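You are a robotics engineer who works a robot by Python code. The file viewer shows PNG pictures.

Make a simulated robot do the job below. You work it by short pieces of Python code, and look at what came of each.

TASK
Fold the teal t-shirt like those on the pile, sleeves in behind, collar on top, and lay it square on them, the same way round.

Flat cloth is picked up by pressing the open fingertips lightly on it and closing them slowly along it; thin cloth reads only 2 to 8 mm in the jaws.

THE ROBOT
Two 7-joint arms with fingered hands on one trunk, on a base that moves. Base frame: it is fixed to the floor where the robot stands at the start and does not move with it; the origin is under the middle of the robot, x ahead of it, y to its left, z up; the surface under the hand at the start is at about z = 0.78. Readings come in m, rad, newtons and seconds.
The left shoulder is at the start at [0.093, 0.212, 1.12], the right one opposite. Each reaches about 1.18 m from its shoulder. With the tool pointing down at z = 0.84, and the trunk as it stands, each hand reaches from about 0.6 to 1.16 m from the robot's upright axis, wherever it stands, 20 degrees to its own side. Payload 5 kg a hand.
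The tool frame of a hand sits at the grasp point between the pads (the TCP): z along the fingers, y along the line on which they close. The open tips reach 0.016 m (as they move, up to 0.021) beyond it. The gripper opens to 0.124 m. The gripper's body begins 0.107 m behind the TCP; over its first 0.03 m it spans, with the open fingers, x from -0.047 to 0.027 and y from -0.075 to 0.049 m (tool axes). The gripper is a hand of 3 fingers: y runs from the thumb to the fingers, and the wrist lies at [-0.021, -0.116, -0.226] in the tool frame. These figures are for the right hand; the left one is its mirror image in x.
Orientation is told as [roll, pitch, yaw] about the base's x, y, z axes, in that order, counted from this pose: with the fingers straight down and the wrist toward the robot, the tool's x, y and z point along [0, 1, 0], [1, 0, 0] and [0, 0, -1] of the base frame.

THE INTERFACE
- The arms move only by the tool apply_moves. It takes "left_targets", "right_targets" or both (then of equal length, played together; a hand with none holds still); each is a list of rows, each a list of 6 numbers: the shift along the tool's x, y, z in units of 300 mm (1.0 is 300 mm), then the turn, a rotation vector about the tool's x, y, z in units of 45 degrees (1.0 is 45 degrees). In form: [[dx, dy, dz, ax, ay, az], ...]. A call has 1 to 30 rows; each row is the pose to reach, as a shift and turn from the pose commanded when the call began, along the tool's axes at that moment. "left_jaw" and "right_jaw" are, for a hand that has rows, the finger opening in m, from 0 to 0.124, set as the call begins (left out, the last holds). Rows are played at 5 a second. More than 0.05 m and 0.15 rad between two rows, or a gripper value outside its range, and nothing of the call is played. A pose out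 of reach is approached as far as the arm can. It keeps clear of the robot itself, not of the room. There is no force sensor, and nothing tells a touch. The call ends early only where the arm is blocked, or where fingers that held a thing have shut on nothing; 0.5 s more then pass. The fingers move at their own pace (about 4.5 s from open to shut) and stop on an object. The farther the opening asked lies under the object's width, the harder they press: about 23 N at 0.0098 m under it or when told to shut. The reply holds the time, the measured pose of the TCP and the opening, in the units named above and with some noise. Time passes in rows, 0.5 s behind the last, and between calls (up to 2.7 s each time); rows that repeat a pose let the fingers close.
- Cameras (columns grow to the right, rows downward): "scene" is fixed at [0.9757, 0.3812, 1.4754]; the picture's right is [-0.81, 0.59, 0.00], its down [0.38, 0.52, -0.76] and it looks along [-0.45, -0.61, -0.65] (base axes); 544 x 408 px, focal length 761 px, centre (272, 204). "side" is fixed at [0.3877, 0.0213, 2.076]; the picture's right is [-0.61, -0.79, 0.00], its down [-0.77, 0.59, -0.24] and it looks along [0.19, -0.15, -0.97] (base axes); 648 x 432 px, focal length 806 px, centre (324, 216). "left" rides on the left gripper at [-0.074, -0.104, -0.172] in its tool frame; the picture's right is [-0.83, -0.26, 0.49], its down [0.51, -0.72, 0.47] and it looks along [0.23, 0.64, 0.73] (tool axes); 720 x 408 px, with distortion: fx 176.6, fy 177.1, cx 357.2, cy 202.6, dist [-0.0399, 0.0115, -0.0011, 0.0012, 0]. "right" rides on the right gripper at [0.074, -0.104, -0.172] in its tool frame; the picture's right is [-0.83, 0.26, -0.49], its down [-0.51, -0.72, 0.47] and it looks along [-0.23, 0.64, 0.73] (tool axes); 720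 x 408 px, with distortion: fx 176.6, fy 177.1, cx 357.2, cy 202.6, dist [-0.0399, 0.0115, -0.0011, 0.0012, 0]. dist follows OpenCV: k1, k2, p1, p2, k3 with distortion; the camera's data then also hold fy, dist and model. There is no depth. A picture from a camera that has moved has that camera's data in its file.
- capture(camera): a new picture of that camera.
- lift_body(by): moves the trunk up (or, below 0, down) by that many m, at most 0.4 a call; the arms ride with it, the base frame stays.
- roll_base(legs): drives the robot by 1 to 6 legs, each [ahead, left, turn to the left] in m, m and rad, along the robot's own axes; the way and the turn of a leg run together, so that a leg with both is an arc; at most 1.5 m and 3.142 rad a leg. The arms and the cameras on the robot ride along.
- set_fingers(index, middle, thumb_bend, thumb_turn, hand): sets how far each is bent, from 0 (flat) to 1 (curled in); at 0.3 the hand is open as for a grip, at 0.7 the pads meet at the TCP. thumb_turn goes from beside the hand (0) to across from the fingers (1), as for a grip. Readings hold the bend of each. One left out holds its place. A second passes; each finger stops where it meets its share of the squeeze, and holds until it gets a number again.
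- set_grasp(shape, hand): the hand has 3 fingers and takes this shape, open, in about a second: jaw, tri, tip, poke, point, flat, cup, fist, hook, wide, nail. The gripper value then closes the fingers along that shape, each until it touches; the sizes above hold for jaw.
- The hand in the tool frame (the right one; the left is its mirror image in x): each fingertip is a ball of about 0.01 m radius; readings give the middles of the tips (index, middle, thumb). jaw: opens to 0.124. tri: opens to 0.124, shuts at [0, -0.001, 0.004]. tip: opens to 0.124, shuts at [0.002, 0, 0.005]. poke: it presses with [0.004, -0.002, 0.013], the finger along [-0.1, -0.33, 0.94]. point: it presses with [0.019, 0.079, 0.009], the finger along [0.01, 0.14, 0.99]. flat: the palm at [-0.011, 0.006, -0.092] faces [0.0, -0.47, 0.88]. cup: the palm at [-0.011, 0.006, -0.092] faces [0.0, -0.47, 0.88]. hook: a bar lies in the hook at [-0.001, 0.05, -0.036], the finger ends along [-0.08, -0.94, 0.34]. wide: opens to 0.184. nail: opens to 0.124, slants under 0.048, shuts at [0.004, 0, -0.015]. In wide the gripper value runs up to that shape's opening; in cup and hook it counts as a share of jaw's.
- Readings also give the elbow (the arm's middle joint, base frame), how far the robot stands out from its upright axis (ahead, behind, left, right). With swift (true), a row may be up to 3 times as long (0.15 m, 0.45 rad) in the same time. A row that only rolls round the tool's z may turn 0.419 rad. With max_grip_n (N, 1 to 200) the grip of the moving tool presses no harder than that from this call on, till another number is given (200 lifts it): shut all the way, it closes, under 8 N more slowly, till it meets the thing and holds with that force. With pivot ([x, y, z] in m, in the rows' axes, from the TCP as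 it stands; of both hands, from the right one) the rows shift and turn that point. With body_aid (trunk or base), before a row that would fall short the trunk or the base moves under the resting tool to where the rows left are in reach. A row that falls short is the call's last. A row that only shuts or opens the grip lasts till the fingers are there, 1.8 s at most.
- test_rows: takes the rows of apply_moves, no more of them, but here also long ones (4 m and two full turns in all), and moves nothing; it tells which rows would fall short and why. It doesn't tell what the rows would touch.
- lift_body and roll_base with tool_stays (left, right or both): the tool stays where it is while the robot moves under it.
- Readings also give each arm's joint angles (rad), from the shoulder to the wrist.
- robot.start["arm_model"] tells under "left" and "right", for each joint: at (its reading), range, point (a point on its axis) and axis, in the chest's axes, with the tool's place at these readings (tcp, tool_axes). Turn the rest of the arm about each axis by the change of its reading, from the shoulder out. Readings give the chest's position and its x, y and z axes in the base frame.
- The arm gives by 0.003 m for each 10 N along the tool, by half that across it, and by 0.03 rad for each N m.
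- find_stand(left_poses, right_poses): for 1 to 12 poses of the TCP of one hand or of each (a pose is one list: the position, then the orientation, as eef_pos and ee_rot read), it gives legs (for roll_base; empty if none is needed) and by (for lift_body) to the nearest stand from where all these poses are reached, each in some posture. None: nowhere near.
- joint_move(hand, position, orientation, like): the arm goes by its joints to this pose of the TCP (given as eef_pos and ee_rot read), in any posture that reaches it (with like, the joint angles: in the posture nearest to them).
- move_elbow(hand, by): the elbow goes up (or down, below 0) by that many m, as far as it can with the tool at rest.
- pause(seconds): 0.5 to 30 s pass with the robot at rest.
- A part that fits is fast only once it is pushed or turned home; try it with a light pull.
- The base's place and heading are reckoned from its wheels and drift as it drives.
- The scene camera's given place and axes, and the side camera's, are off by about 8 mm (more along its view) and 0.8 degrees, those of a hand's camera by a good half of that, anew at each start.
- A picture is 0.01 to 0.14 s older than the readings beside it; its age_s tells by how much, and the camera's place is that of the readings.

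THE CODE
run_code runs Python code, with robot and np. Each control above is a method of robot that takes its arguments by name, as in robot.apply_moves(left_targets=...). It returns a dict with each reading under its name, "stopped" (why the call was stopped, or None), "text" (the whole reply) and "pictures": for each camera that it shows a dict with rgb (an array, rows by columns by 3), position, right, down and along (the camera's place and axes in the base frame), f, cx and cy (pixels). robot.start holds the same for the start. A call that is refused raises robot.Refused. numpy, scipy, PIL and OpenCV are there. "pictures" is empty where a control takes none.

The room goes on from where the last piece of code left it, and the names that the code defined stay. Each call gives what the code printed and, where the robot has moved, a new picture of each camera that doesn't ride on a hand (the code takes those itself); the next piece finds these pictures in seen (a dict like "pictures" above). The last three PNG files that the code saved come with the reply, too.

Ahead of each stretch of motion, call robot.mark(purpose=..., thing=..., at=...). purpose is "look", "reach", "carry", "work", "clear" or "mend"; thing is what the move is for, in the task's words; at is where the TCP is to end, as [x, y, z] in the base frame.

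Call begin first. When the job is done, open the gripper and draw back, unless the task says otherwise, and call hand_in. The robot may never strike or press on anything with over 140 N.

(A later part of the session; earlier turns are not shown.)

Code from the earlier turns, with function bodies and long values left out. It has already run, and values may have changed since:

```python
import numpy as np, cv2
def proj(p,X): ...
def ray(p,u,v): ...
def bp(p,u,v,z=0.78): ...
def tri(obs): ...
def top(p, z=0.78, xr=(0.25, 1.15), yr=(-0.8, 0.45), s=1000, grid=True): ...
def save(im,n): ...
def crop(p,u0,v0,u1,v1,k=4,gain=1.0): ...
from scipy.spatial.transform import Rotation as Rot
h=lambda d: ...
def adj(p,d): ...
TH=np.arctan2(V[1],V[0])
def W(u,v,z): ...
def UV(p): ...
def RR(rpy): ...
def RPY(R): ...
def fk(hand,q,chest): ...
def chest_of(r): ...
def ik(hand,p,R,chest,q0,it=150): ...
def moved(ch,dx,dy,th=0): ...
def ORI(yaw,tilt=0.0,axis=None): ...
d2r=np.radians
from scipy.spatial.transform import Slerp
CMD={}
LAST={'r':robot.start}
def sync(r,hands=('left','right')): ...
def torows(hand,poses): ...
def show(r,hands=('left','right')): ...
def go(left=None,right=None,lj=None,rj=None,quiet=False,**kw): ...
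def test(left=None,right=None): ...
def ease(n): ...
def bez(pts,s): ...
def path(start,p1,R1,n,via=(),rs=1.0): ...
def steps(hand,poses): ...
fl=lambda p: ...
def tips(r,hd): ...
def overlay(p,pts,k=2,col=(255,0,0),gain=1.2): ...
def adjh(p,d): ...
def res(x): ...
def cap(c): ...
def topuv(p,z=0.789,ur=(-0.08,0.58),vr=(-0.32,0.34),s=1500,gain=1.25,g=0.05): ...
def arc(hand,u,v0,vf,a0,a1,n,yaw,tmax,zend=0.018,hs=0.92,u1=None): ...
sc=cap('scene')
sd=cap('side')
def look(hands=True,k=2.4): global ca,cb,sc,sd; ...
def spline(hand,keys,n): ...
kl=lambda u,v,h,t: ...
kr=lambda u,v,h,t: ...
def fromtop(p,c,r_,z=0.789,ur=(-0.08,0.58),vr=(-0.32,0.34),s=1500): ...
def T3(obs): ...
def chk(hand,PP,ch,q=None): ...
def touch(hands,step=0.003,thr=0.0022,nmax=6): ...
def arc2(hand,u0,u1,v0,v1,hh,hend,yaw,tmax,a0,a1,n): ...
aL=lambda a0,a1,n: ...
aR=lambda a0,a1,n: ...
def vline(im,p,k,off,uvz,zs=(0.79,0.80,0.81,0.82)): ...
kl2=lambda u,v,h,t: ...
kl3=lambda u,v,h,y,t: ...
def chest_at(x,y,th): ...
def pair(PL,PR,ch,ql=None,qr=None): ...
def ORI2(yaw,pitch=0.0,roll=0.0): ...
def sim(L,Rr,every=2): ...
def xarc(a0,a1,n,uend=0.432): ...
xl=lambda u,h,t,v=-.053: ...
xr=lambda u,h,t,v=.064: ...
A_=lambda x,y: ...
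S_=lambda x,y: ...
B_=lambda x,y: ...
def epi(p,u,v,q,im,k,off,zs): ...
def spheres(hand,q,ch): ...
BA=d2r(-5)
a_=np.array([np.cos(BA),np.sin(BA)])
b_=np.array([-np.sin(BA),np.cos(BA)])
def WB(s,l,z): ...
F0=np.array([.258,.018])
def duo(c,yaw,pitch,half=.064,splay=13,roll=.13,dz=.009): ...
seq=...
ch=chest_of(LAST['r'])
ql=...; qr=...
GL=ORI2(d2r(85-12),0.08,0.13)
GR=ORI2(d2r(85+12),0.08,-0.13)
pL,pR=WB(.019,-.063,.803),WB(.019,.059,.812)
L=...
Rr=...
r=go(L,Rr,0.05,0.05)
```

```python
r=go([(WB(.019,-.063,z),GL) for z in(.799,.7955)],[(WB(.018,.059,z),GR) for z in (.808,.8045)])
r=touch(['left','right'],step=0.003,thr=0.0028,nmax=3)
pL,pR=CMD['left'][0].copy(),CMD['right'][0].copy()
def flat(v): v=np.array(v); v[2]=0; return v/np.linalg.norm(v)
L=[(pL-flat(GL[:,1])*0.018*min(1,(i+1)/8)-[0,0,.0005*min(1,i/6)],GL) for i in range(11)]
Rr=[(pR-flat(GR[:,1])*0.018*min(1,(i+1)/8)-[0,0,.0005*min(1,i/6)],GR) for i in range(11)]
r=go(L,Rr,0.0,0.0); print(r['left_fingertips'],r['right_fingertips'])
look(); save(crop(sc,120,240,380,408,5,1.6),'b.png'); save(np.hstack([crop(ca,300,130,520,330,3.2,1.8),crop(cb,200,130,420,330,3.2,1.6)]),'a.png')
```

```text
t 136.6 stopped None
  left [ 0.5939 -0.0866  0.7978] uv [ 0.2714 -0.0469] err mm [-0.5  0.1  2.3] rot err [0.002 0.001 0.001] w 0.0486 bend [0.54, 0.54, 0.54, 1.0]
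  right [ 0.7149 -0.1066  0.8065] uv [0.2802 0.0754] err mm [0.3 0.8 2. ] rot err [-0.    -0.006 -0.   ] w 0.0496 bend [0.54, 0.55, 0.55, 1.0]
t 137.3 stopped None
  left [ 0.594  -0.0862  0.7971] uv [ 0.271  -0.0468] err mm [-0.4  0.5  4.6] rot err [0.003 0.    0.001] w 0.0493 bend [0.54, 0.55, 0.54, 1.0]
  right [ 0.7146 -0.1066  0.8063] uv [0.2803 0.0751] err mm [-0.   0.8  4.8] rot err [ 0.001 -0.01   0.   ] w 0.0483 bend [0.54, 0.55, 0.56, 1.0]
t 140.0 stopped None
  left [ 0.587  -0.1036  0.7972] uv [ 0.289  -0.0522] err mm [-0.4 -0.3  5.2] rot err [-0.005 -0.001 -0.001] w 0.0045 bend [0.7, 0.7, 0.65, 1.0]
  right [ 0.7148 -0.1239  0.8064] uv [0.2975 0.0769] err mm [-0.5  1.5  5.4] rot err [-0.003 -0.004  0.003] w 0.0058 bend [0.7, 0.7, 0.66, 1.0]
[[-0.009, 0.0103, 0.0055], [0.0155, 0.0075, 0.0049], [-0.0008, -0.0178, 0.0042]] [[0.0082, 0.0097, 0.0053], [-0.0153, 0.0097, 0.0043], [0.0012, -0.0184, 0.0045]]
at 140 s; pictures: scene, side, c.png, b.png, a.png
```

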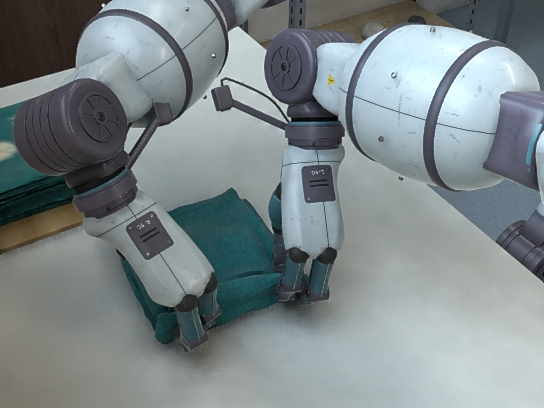

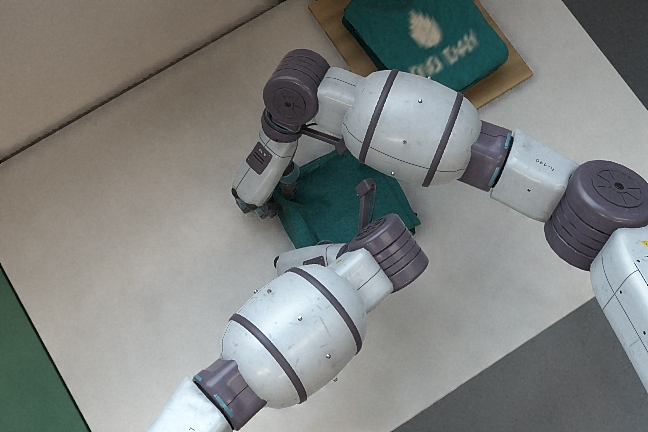

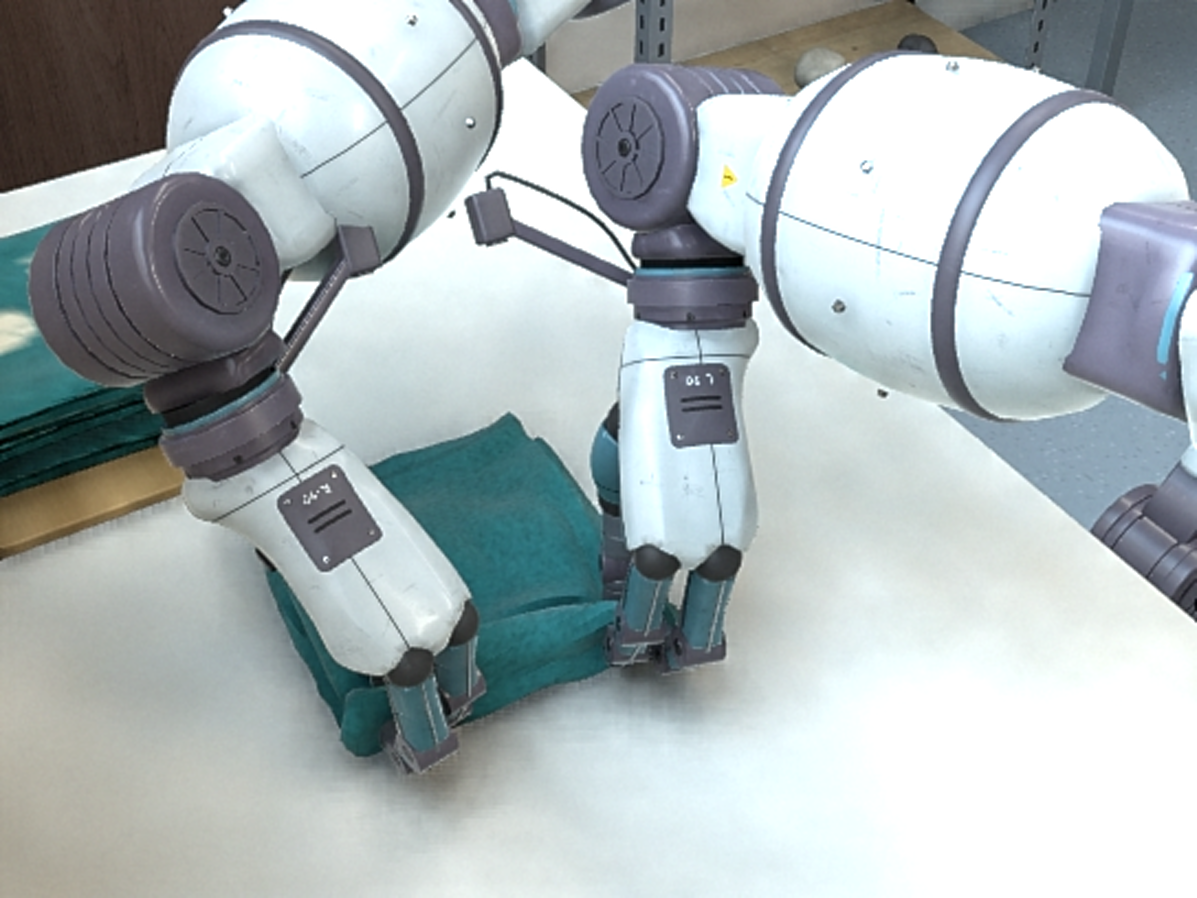

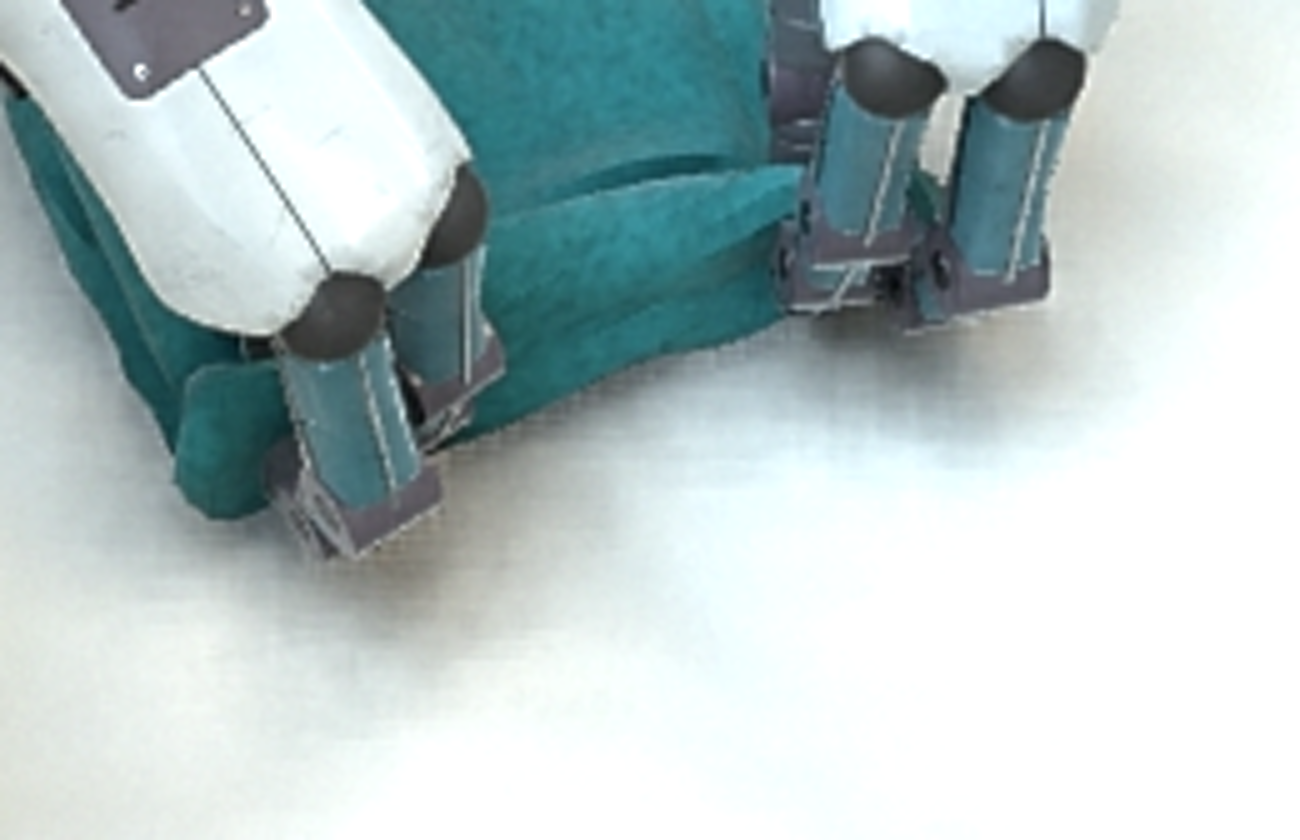

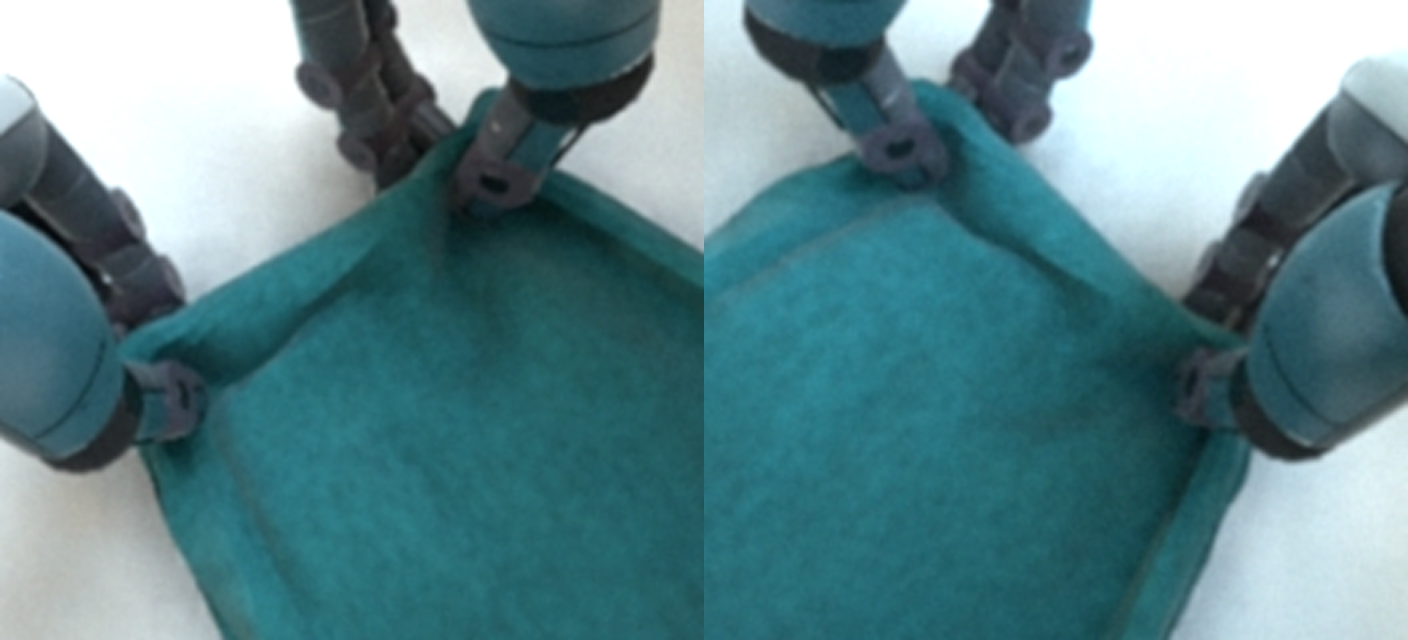

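```python
look()
print(CMD)
```

```text
{'left': (array([ 0.58738266, -0.10327671,  0.792     ]), array([[-0.91770938,  0.38707804,  0.08933135],
       [ 0.37550564,  0.9186357 , -0.12289816],
       [-0.12963414, -0.07924037, -0.98839059]])), 'right': (array([ 0.71533739, -0.12540597,  0.801     ]), array([[-0.99110114, -0.04073914, -0.12672355],
       [-0.03022456,  0.99602273, -0.0838164 ],
       [ 0.12963414, -0.07924037, -0.98839059]]))}
at 143 s; pictures: a.png, b.png, c.png
```

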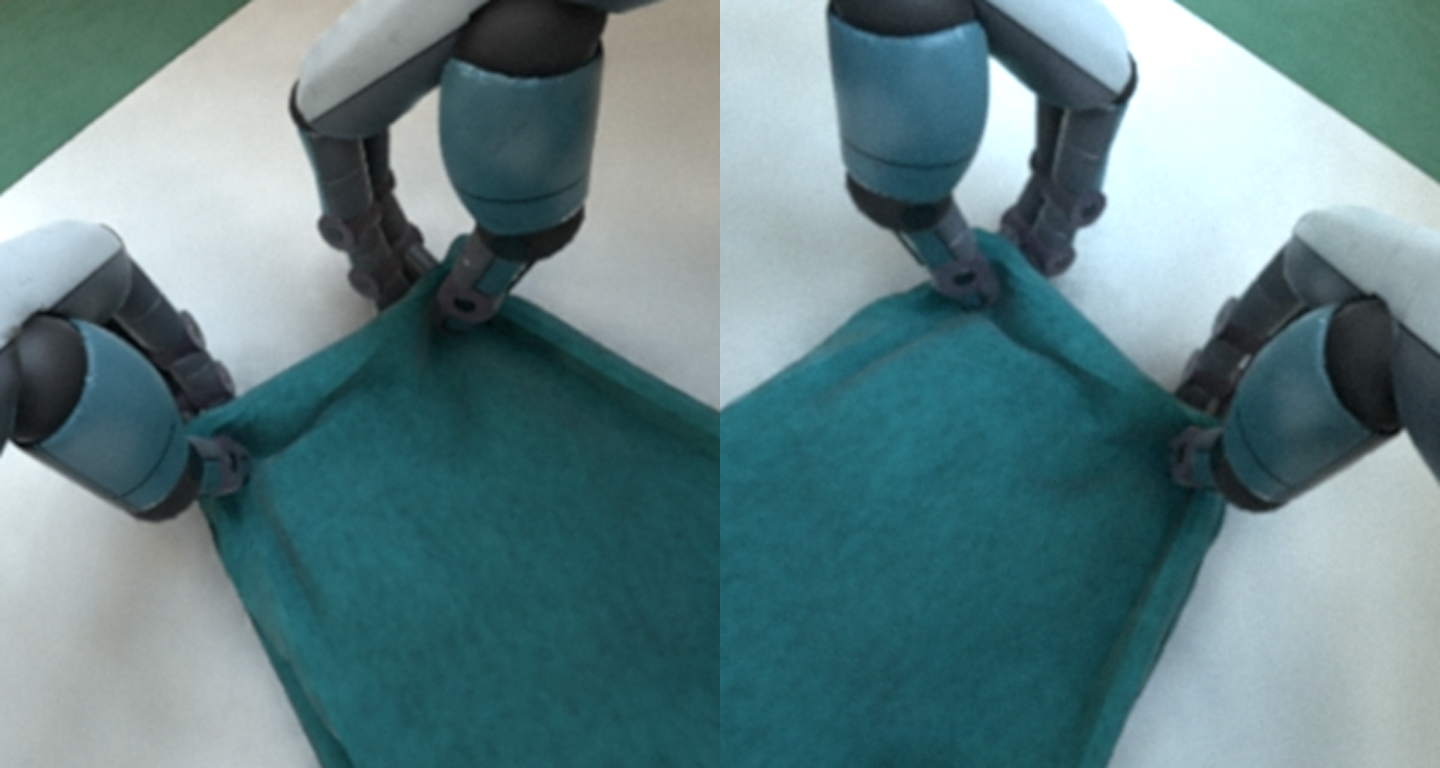

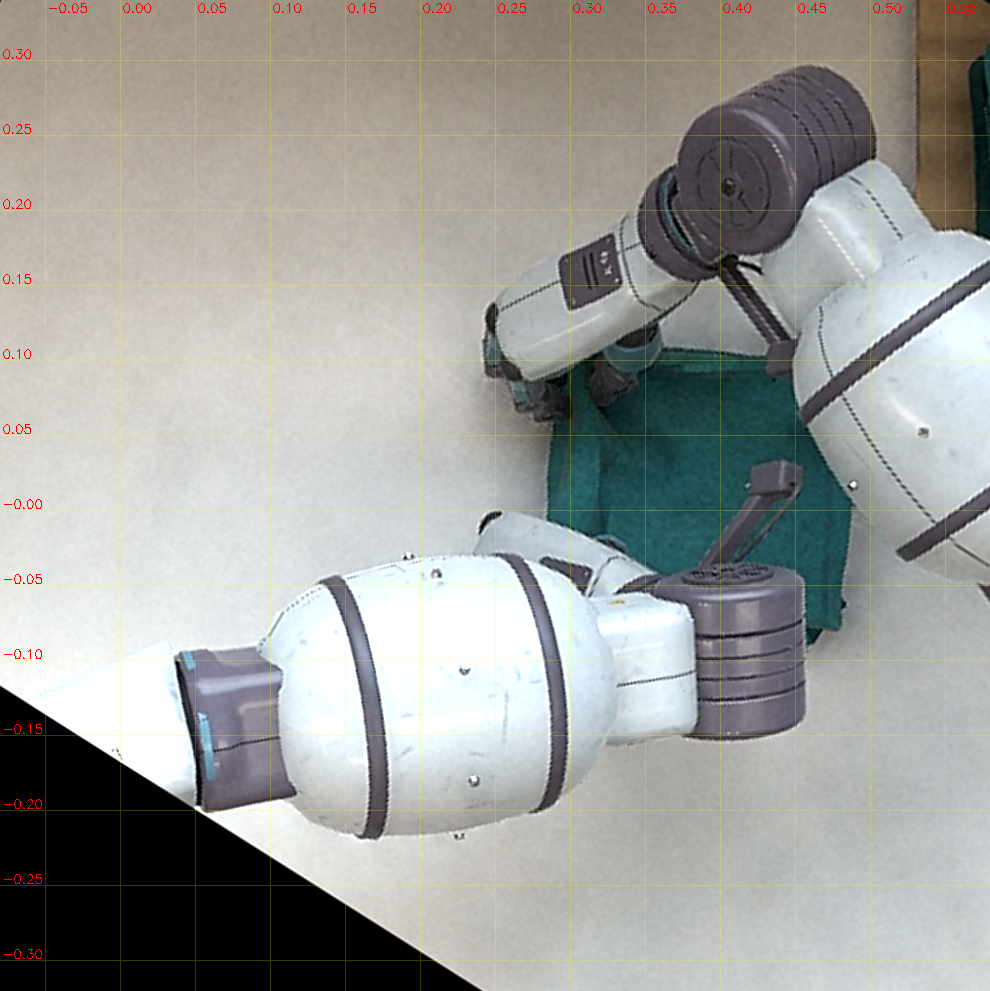

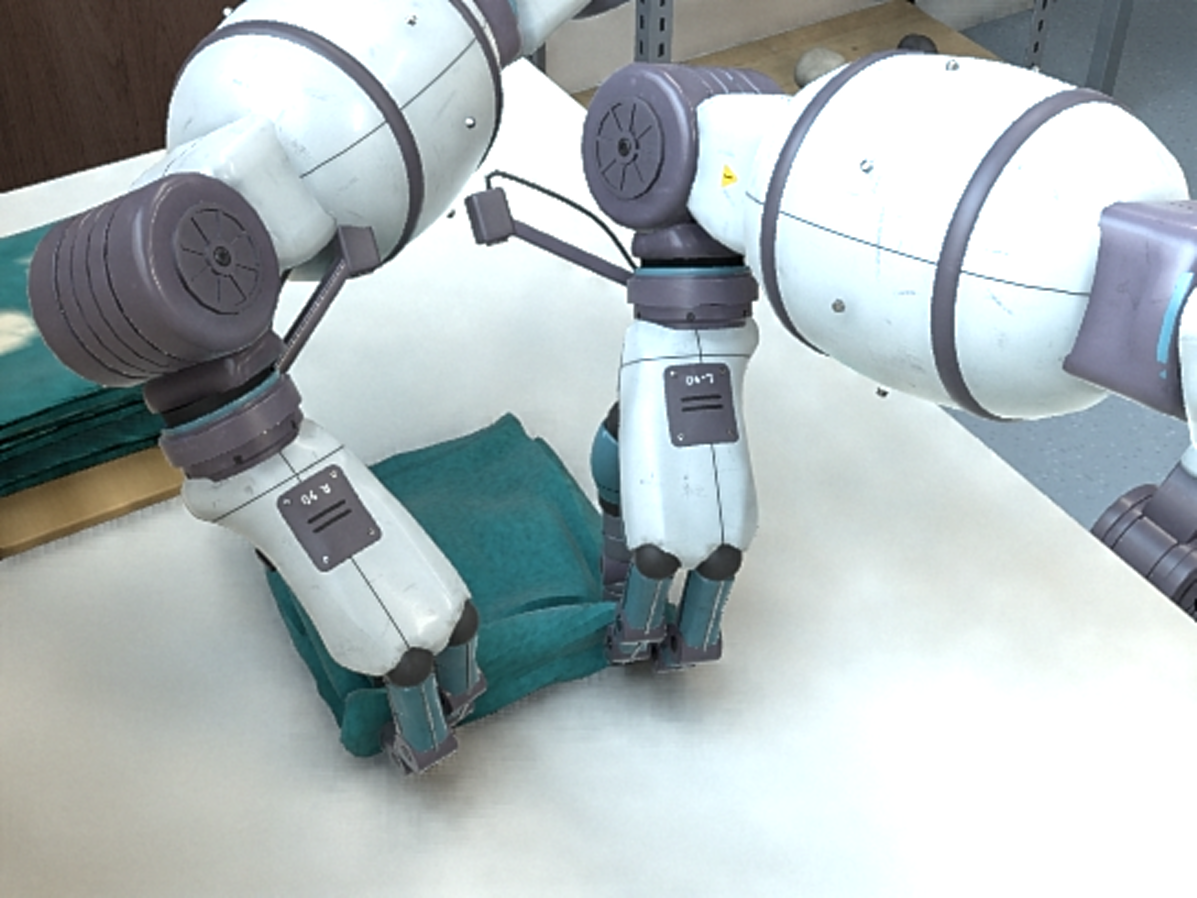

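```python
kw=dict(half=.0645,splay=12)
K=[duo(WB(.05,0,.87),85,.2,**kw),duo(WB(.09,0,.96),85,.25,**kw)]
L=spline('left',[k[0] for k in K],12); Rr=spline('right',[k[1] for k in K],12)
print(steps('left',L),steps('right',Rr))
print('start s,l of hands',[( (UV(CMD[h][0])[:2]-F0)@a_, (UV(CMD[h][0])[:2]-F0)@b_) for h in('left','right')])
print([( (UV(k[0])[:2]-F0)@a_, (UV(k[0])[:2]-F0)@b_) for k in K[0]])
sim(L,Rr)
test(L,Rr)
```

```text
(np.float64(0.0183), 0.021) (np.float64(0.0183), 0.021)
start s,l of hands [(np.float64(0.0365668135760761), np.float64(-0.06692518289808098)), (np.float64(0.03556681357607609), np.float64(0.06292518289808104))]
[(np.float64(0.049999999999999975), np.float64(-0.06449999999999996)), (np.float64(0.05000000000000004), np.float64(0.06450000000000004))]
0 gap 0.006 (6, 2) mg 0.19 0.57 e 0.0 0.0 elb [0.44 0.26 1.13] [ 0.38 -0.42  1.05] low 0.947 wall 0.184
2 gap 0.008 (6, 2) mg 0.21 0.55 e 0.0 0.0 elb [0.44 0.27 1.15] [ 0.39 -0.43  1.07] low 0.973 wall 0.182
4 gap 0.01 (6, 2) mg 0.22 0.53 e 0.0 0.0 elb [0.45 0.27 1.16] [ 0.39 -0.43  1.09] low 1.0 wall 0.18
6 gap 0.011 (6, 2) mg 0.24 0.52 e 0.0 0.0 elb [0.45 0.27 1.18] [ 0.4  -0.44  1.12] low 1.027 wall 0.179
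8 gap 0.011 (6, 2) mg 0.22 0.5 e 0.0 0.0 elb [0.45 0.27 1.21] [ 0.4  -0.45  1.14] low 1.057 wall 0.18
10 gap 0.01 (6, 2) mg 0.2 0.48 e 0.0 0.0 elb [0.46 0.25 1.25] [ 0.4  -0.46  1.17] low 1.085 wall 0.181
11 gap 0.009 (6, 2) mg 0.19 0.47 e 0.0 0.0 elb [0.46 0.25 1.26] [ 0.4  -0.47  1.18] low 1.098 wall 0.182
every row is in reach
left fingertips at the last pose, as now bent (base frame): [[0.592, -0.153, 0.95], [0.57, -0.147, 0.946], [0.575, -0.173, 0.956]]
right fingertips at the last pose, as now bent (base frame): [[0.697, -0.169, 0.958], [0.722, -0.171, 0.954], [0.706, -0.196, 0.964]]
at 144 s; pictures: scene, side
```

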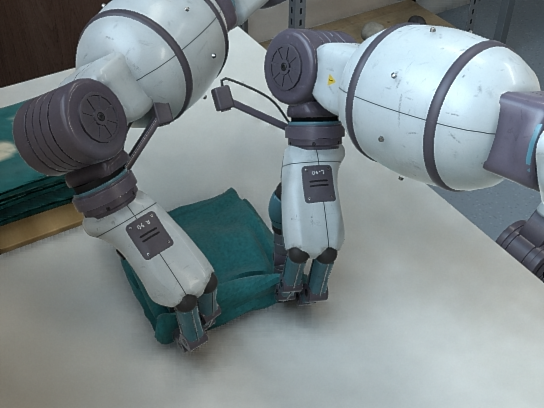

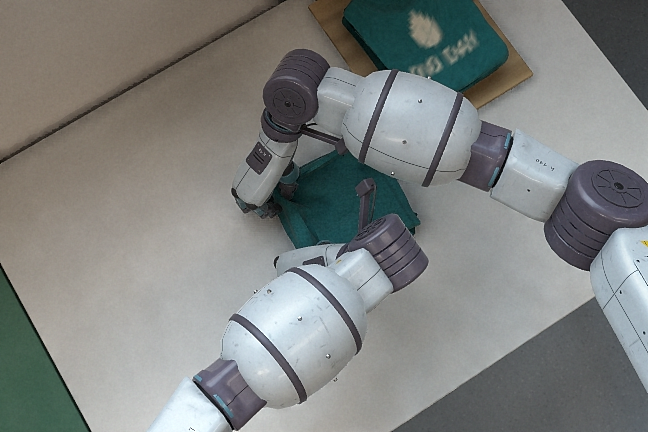

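```python
robot.mark(purpose='carry',thing='folded teal t-shirt',at=fl(WB(.09,0,.96)))
r=go(L,Rr)
look()
for h in('left','right'):
    print(h,[ (k,np.round(v,4)) for k,v in r.items() if k.startswith(h) and ('grip' in k or 'width' in k or 'open' in k)])
print(r['text'])
```

```text
t 147.3 stopped None
  left [ 0.5805 -0.1568  0.9564] uv [ 0.3425 -0.0538] err mm [ 0.2 -0.5  0.9] rot err [ 0.002 -0.003  0.005] w 0.0 bend [0.7, 0.71, 0.67, 1.0]
  right [ 0.7066 -0.1789  0.9638] uv [0.353  0.0738] err mm [-0.6  0.4 -0.7] rot err [ 0.001 -0.003  0.006] w 0.0032 bend [0.7, 0.7, 0.66, 1.0]
left [('left_width', np.float64(0.0))]
right [('right_width', np.float64(0.0032))]
t: 147.3
left_eef_pos: [0.5805, -0.1568, 0.9564]
left_ee_rot: [-0.185, 0.241, 1.18]
left_width: 0.0
left_shape: jaw
left_bend: [0.7, 0.71, 0.67, 1.0]
left_fingertips: [[-0.0089, 0.0079, 0.0055], [0.0177, 0.005, 0.0054], [-0.0013, -0.0165, 0.0041]]
left_joint angles: [1.96, 0.22, -1.602, 1.77, 1.183, -1.85, 2.775]
left_elbow: [0.4559, 0.2521, 1.212]
right_eef_pos: [0.7066, -0.1789, 0.9638]
right_ee_rot: [0.18, 0.244, 1.613]
right_width: 0.0032
right_shape: jaw
right_bend: [0.7, 0.7, 0.66, 1.0]
right_fingertips: [[0.0082, 0.0097, 0.0053], [-0.0154, 0.009, 0.0052], [0.0008, -0.017, 0.0043]]
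right_joint angles: [1.695, 0.525, -1.052, 1.248, 1.602, -1.681, -0.862]
right_elbow: [0.394, -0.454, 1.122]
left joints allow a turn about the tool's z of: [6.283, -0.349]
right joints allow a turn about the tool's z of: [0.698, -1.571]
trunk travel left (down, up): [-0.441, 0.122]
robot x, y, heading: [-0.0879, -0.0287, 0.002]
stands out: [0.92, 0.26, 0.34, 0.52]
chest position: [-0.0351, -0.0295, 1.2567]
chest axes: [[0.8953, 0.0005, -0.4455], [-0.0003, 1.0, 0.0004], [0.4455, -0.0002, 0.8953]]
at 147 s; pictures: scene, side, a.png, b.png, c.png
```

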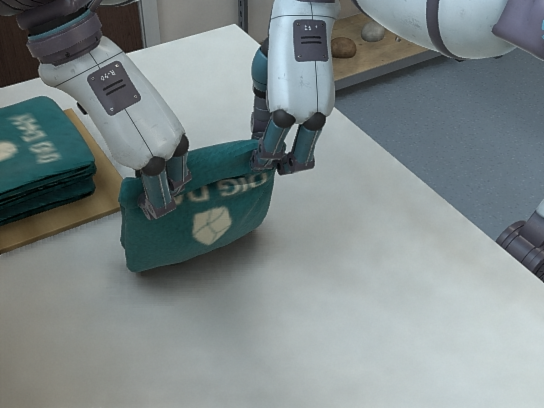

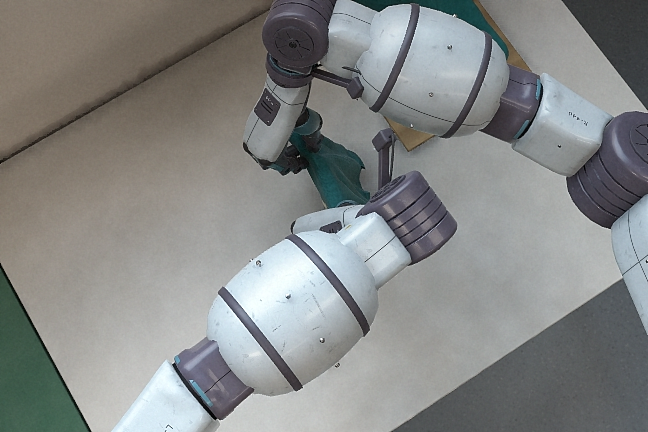

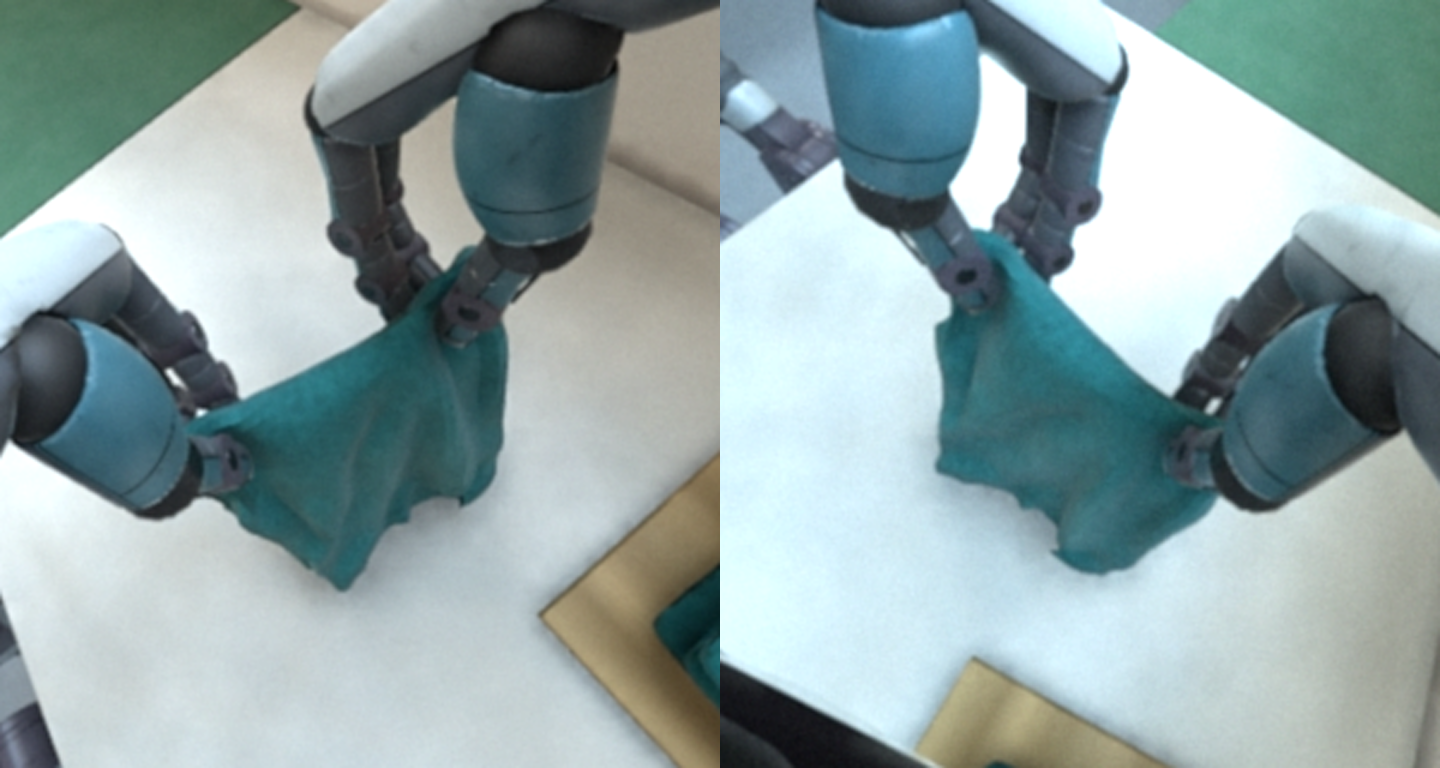

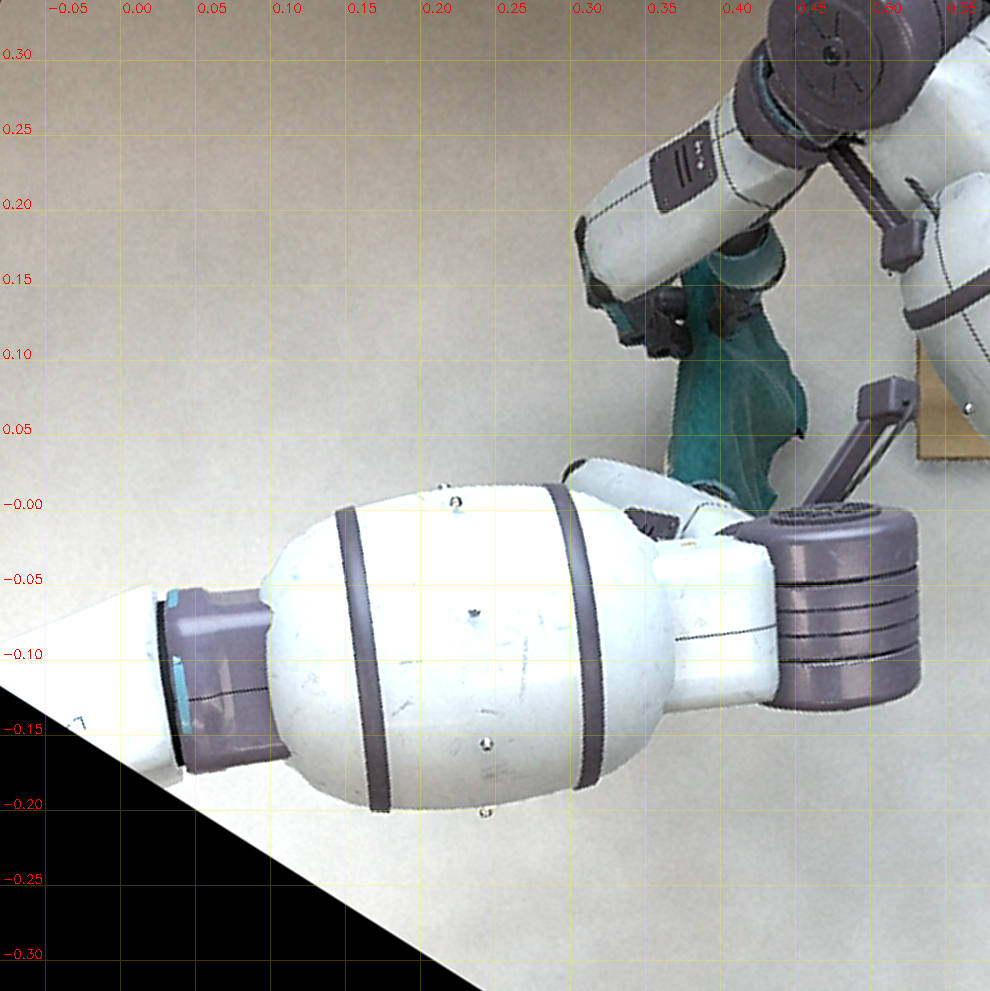

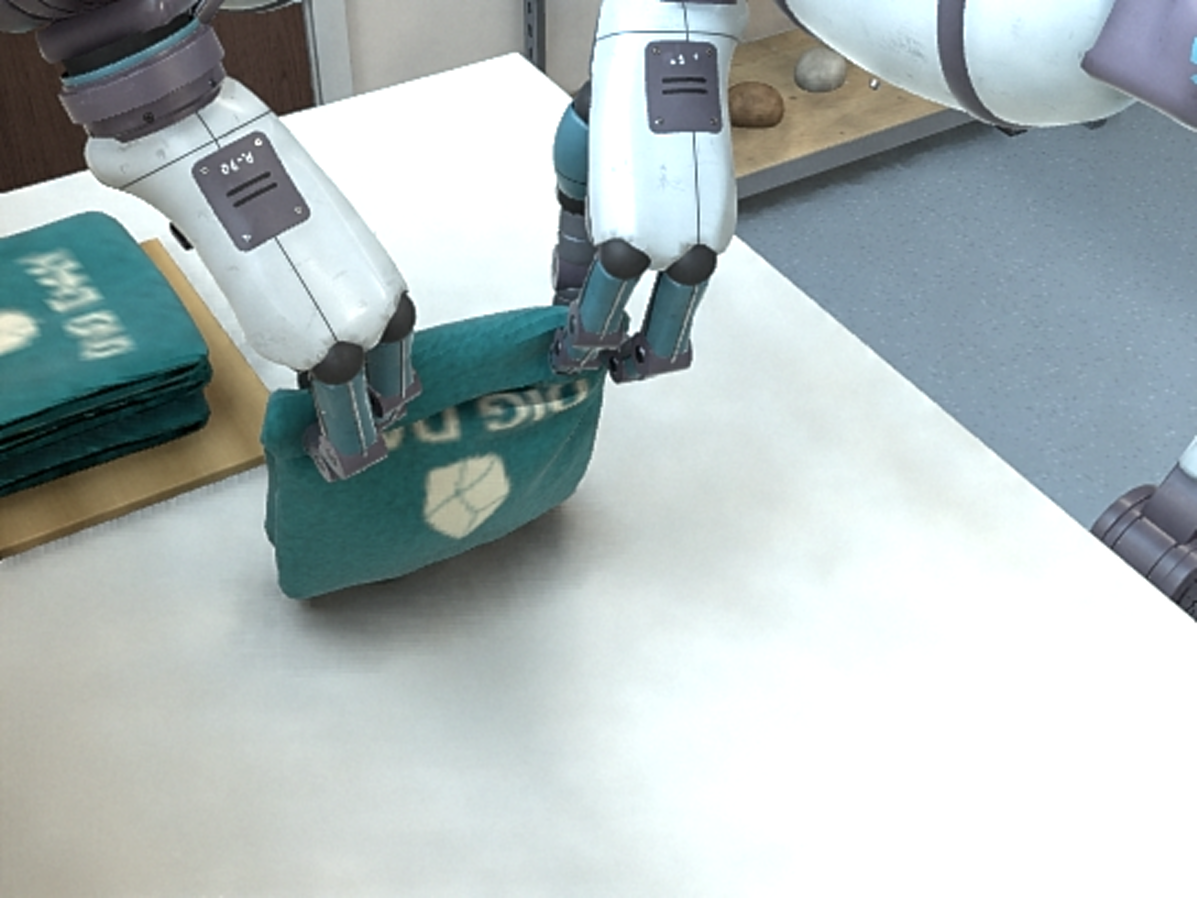

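```python
K=[duo(WB(.12,0,1.04),80,.2,**kw),duo(WB(.12,0,1.10),55,.1,**kw),duo(WB(.11,0,1.12),25,0,**kw),duo(WB(.10,0,1.12),0,-.1,**kw)]
L=spline('left',[k[0] for k in K],24); Rr=spline('right',[k[1] for k in K],24)
print(steps('left',L),steps('right',Rr))
sim(L,Rr)
test(L,Rr)
print([round(float(np.linalg.norm(a[0]-b[0])),4) for a,b in zip(L,Rr)])
```

```text
(np.float64(0.0166), 0.089) (np.float64(0.0162), 0.089)
0 gap -0.0 (6, 2) mg 0.21 0.36 e 0.0 0.0 elb [0.46 0.24 1.25] [ 0.39 -0.47  1.14] low 1.062 wall 0.183
2 gap 0.005 (6, 2) mg 0.22 0.4 e 0.0 0.0 elb [0.46 0.23 1.31] [ 0.39 -0.49  1.17] low 1.095 wall 0.186
4 gap 0.011 (6, 2) mg 0.25 0.43 e 0.0 0.0 elb [0.45 0.22 1.35] [ 0.38 -0.5   1.2 ] low 1.119 wall 0.19
6 gap 0.025 (6, 2) mg 0.33 0.48 e 0.0 0.0 elb [0.44 0.22 1.38] [ 0.37 -0.52  1.22] low 1.136 wall 0.2
8 gap 0.032 (6, 6) mg 0.38 0.54 e 0.0 0.0 elb [0.43 0.23 1.4 ] [ 0.35 -0.54  1.23] low 1.145 wall 0.218
10 gap 0.033 (6, 6) mg 0.41 0.61 e 0.0 0.0 elb [0.43 0.25 1.41] [ 0.34 -0.57  1.23] low 1.151 wall 0.24
12 gap 0.033 (6, 6) mg 0.44 0.69 e 0.0 0.0 elb [0.43 0.28 1.4 ] [ 0.32 -0.59  1.23] low 1.154 wall 0.263
14 gap 0.032 (6, 6) mg 0.49 0.77 e 0.0 0.0 elb [0.42 0.3  1.39] [ 0.29 -0.61  1.24] low 1.156 wall 0.271
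16 gap 0.033 (6, 6) mg 0.55 0.75 e 0.0 0.0 elb [0.42 0.33 1.38] [ 0.27 -0.62  1.24] low 1.158 wall 0.28
18 gap 0.033 (6, 6) mg 0.59 0.65 e 0.0 0.0 elb [0.42 0.35 1.35] [ 0.26 -0.64  1.24] low 1.16 wall 0.291
20 gap 0.033 (6, 6) mg 0.59 0.57 e 0.0 0.0 elb [0.41 0.37 1.33] [ 0.24 -0.64  1.24] low 1.162 wall 0.303
22 gap 0.033 (6, 6) mg 0.6 0.48 e 0.0 0.0 elb [0.41 0.39 1.31] [ 0.24 -0.65  1.24] low 1.162 wall 0.314
23 gap 0.033 (6, 6) mg 0.61 0.45 e 0.0 0.0 elb [0.41 0.4  1.3 ] [ 0.24 -0.65  1.24] low 1.162 wall 0.319
every row is in reach
left fingertips at the last pose, as now bent (base frame): [[0.653, -0.125, 1.113], [0.658, -0.1, 1.109], [0.633, -0.111, 1.11]]
right fingertips at the last pose, as now bent (base frame): [[0.645, -0.232, 1.121], [0.648, -0.256, 1.118], [0.62, -0.242, 1.118]]
[0.1302, 0.1305, 0.1304, 0.13, 0.1296, 0.1293, 0.129, 0.1287, 0.1286, 0.1288, 0.1292, 0.1293, 0.129, 0.1286, 0.1286, 0.1288, 0.1292, 0.1293, 0.1292, 0.1294, 0.1296, 0.1297, 0.1297, 0.1293]
at 148 s; pictures: scene, side
```

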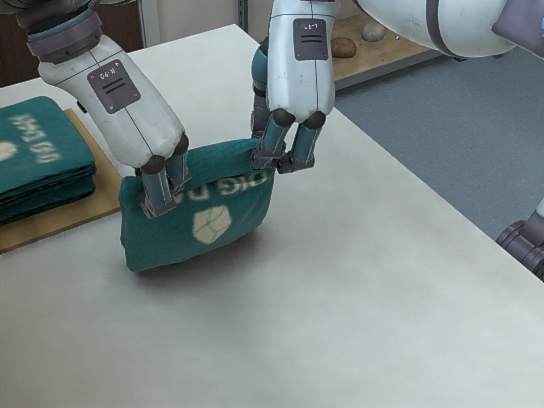

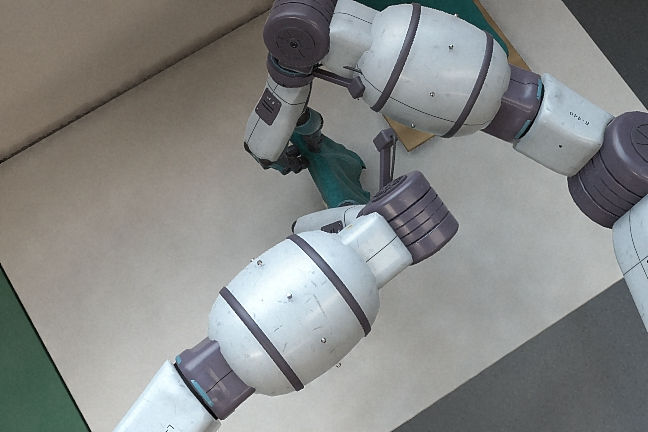

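```python
kw=dict(half=.064,splay=12)
K=[duo(WB(.115,0,1.035),77,.2,**kw),duo(WB(.12,0,1.09),53,.1,**kw),duo(WB(.115,0,1.11),25,0,**kw),duo(WB(.11,0,1.115),0,-.1,**kw)]
L=spline('left',[k[0] for k in K],22); Rr=spline('right',[k[1] for k in K],22)
print(steps('left',L),steps('right',Rr))
robot.mark(purpose='carry',thing='folded teal t-shirt',at=fl(WB(.11,0,1.115)))
r=go(L,Rr)
look()
print(r['left_fingertips'],r['right_fingertips'])
```

```text
(np.float64(0.0161), 0.091) (np.float64(0.0165), 0.091)
t 152.6 stopped None
  left [ 0.6457 -0.1254  1.1107] uv [0.3053 0.0082] err mm [-0.3 -1.7  0.2] rot err [ 0.004 -0.001  0.003] w 0.0 bend [0.7, 0.71, 0.67, 1.0]
  right [ 0.6343 -0.2503  1.1187] uv [0.4307 0.0083] err mm [-0.   0.9 -0.8] rot err [ 0.001 -0.     0.003] w 0.0029 bend [0.7, 0.68, 0.66, 1.0]
[[-0.0093, 0.0093, 0.0051], [0.0149, 0.0033, 0.0054], [-0.0054, -0.0163, 0.0038]] [[0.009, 0.0072, 0.0054], [-0.0156, 0.0108, 0.0061], [-0.004, -0.0162, 0.0024]]
at 153 s; pictures: scene, side, a.png, b.png, c.png
```

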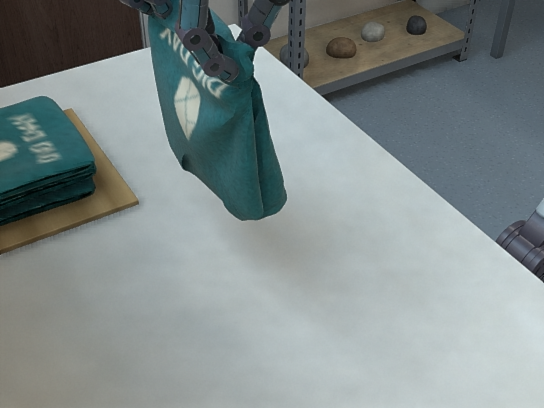

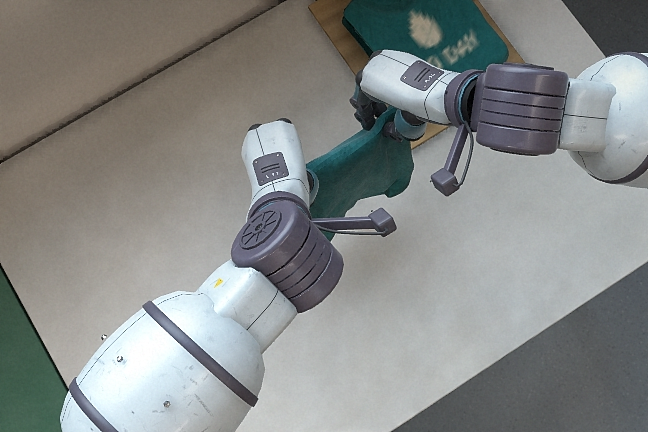

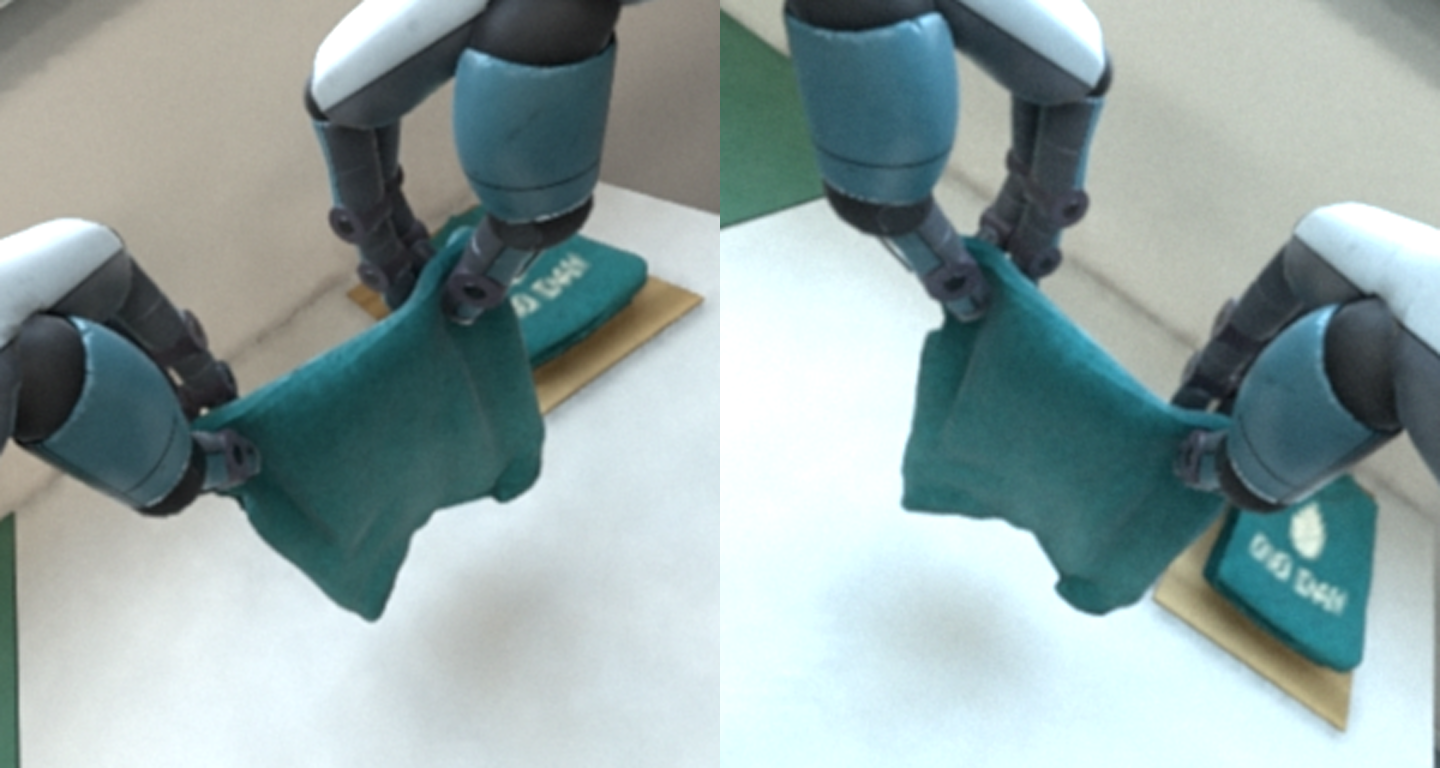

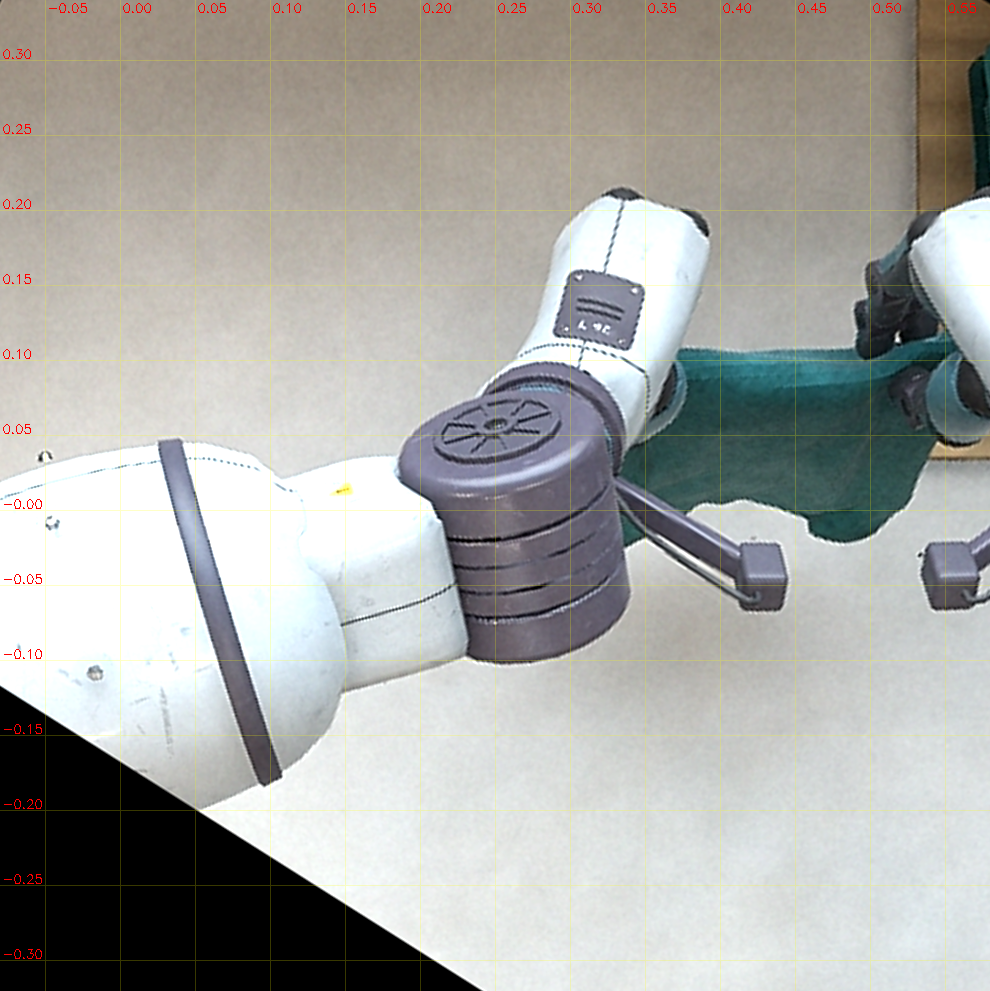

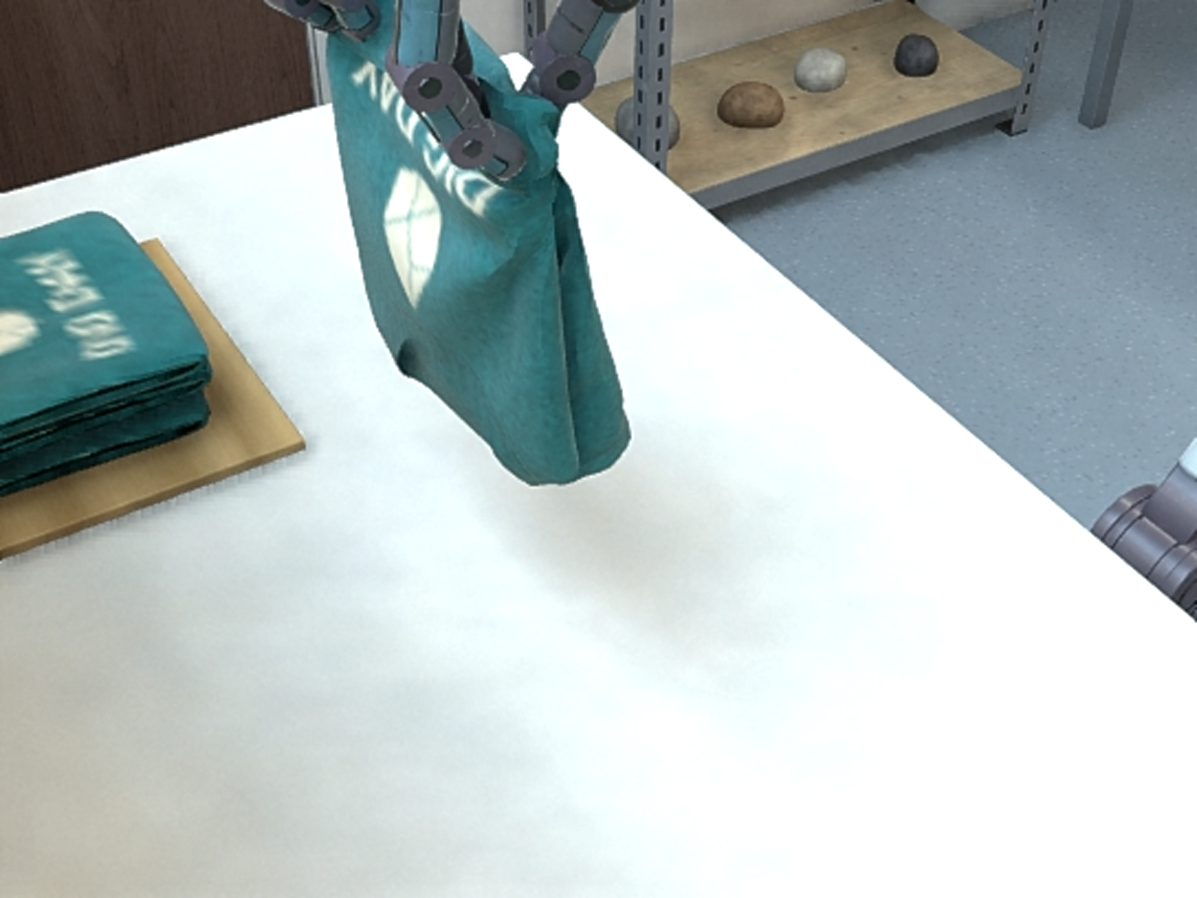

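```python
save(np.hstack([crop(ca,340,200,520,340,5,1.5),crop(cb,210,190,390,330,5,1.5)]),'a.png')
save(topuv(sd,z=0.843,ur=(0.45,0.85),vr=(-0.02,0.40),s=2200,gain=1.6),'b.png')
save(crop(sc,130,0,330,240,4.5,1.6),'c.png')
```

```text
at 153 s; pictures: a.png, b.png, c.png
```

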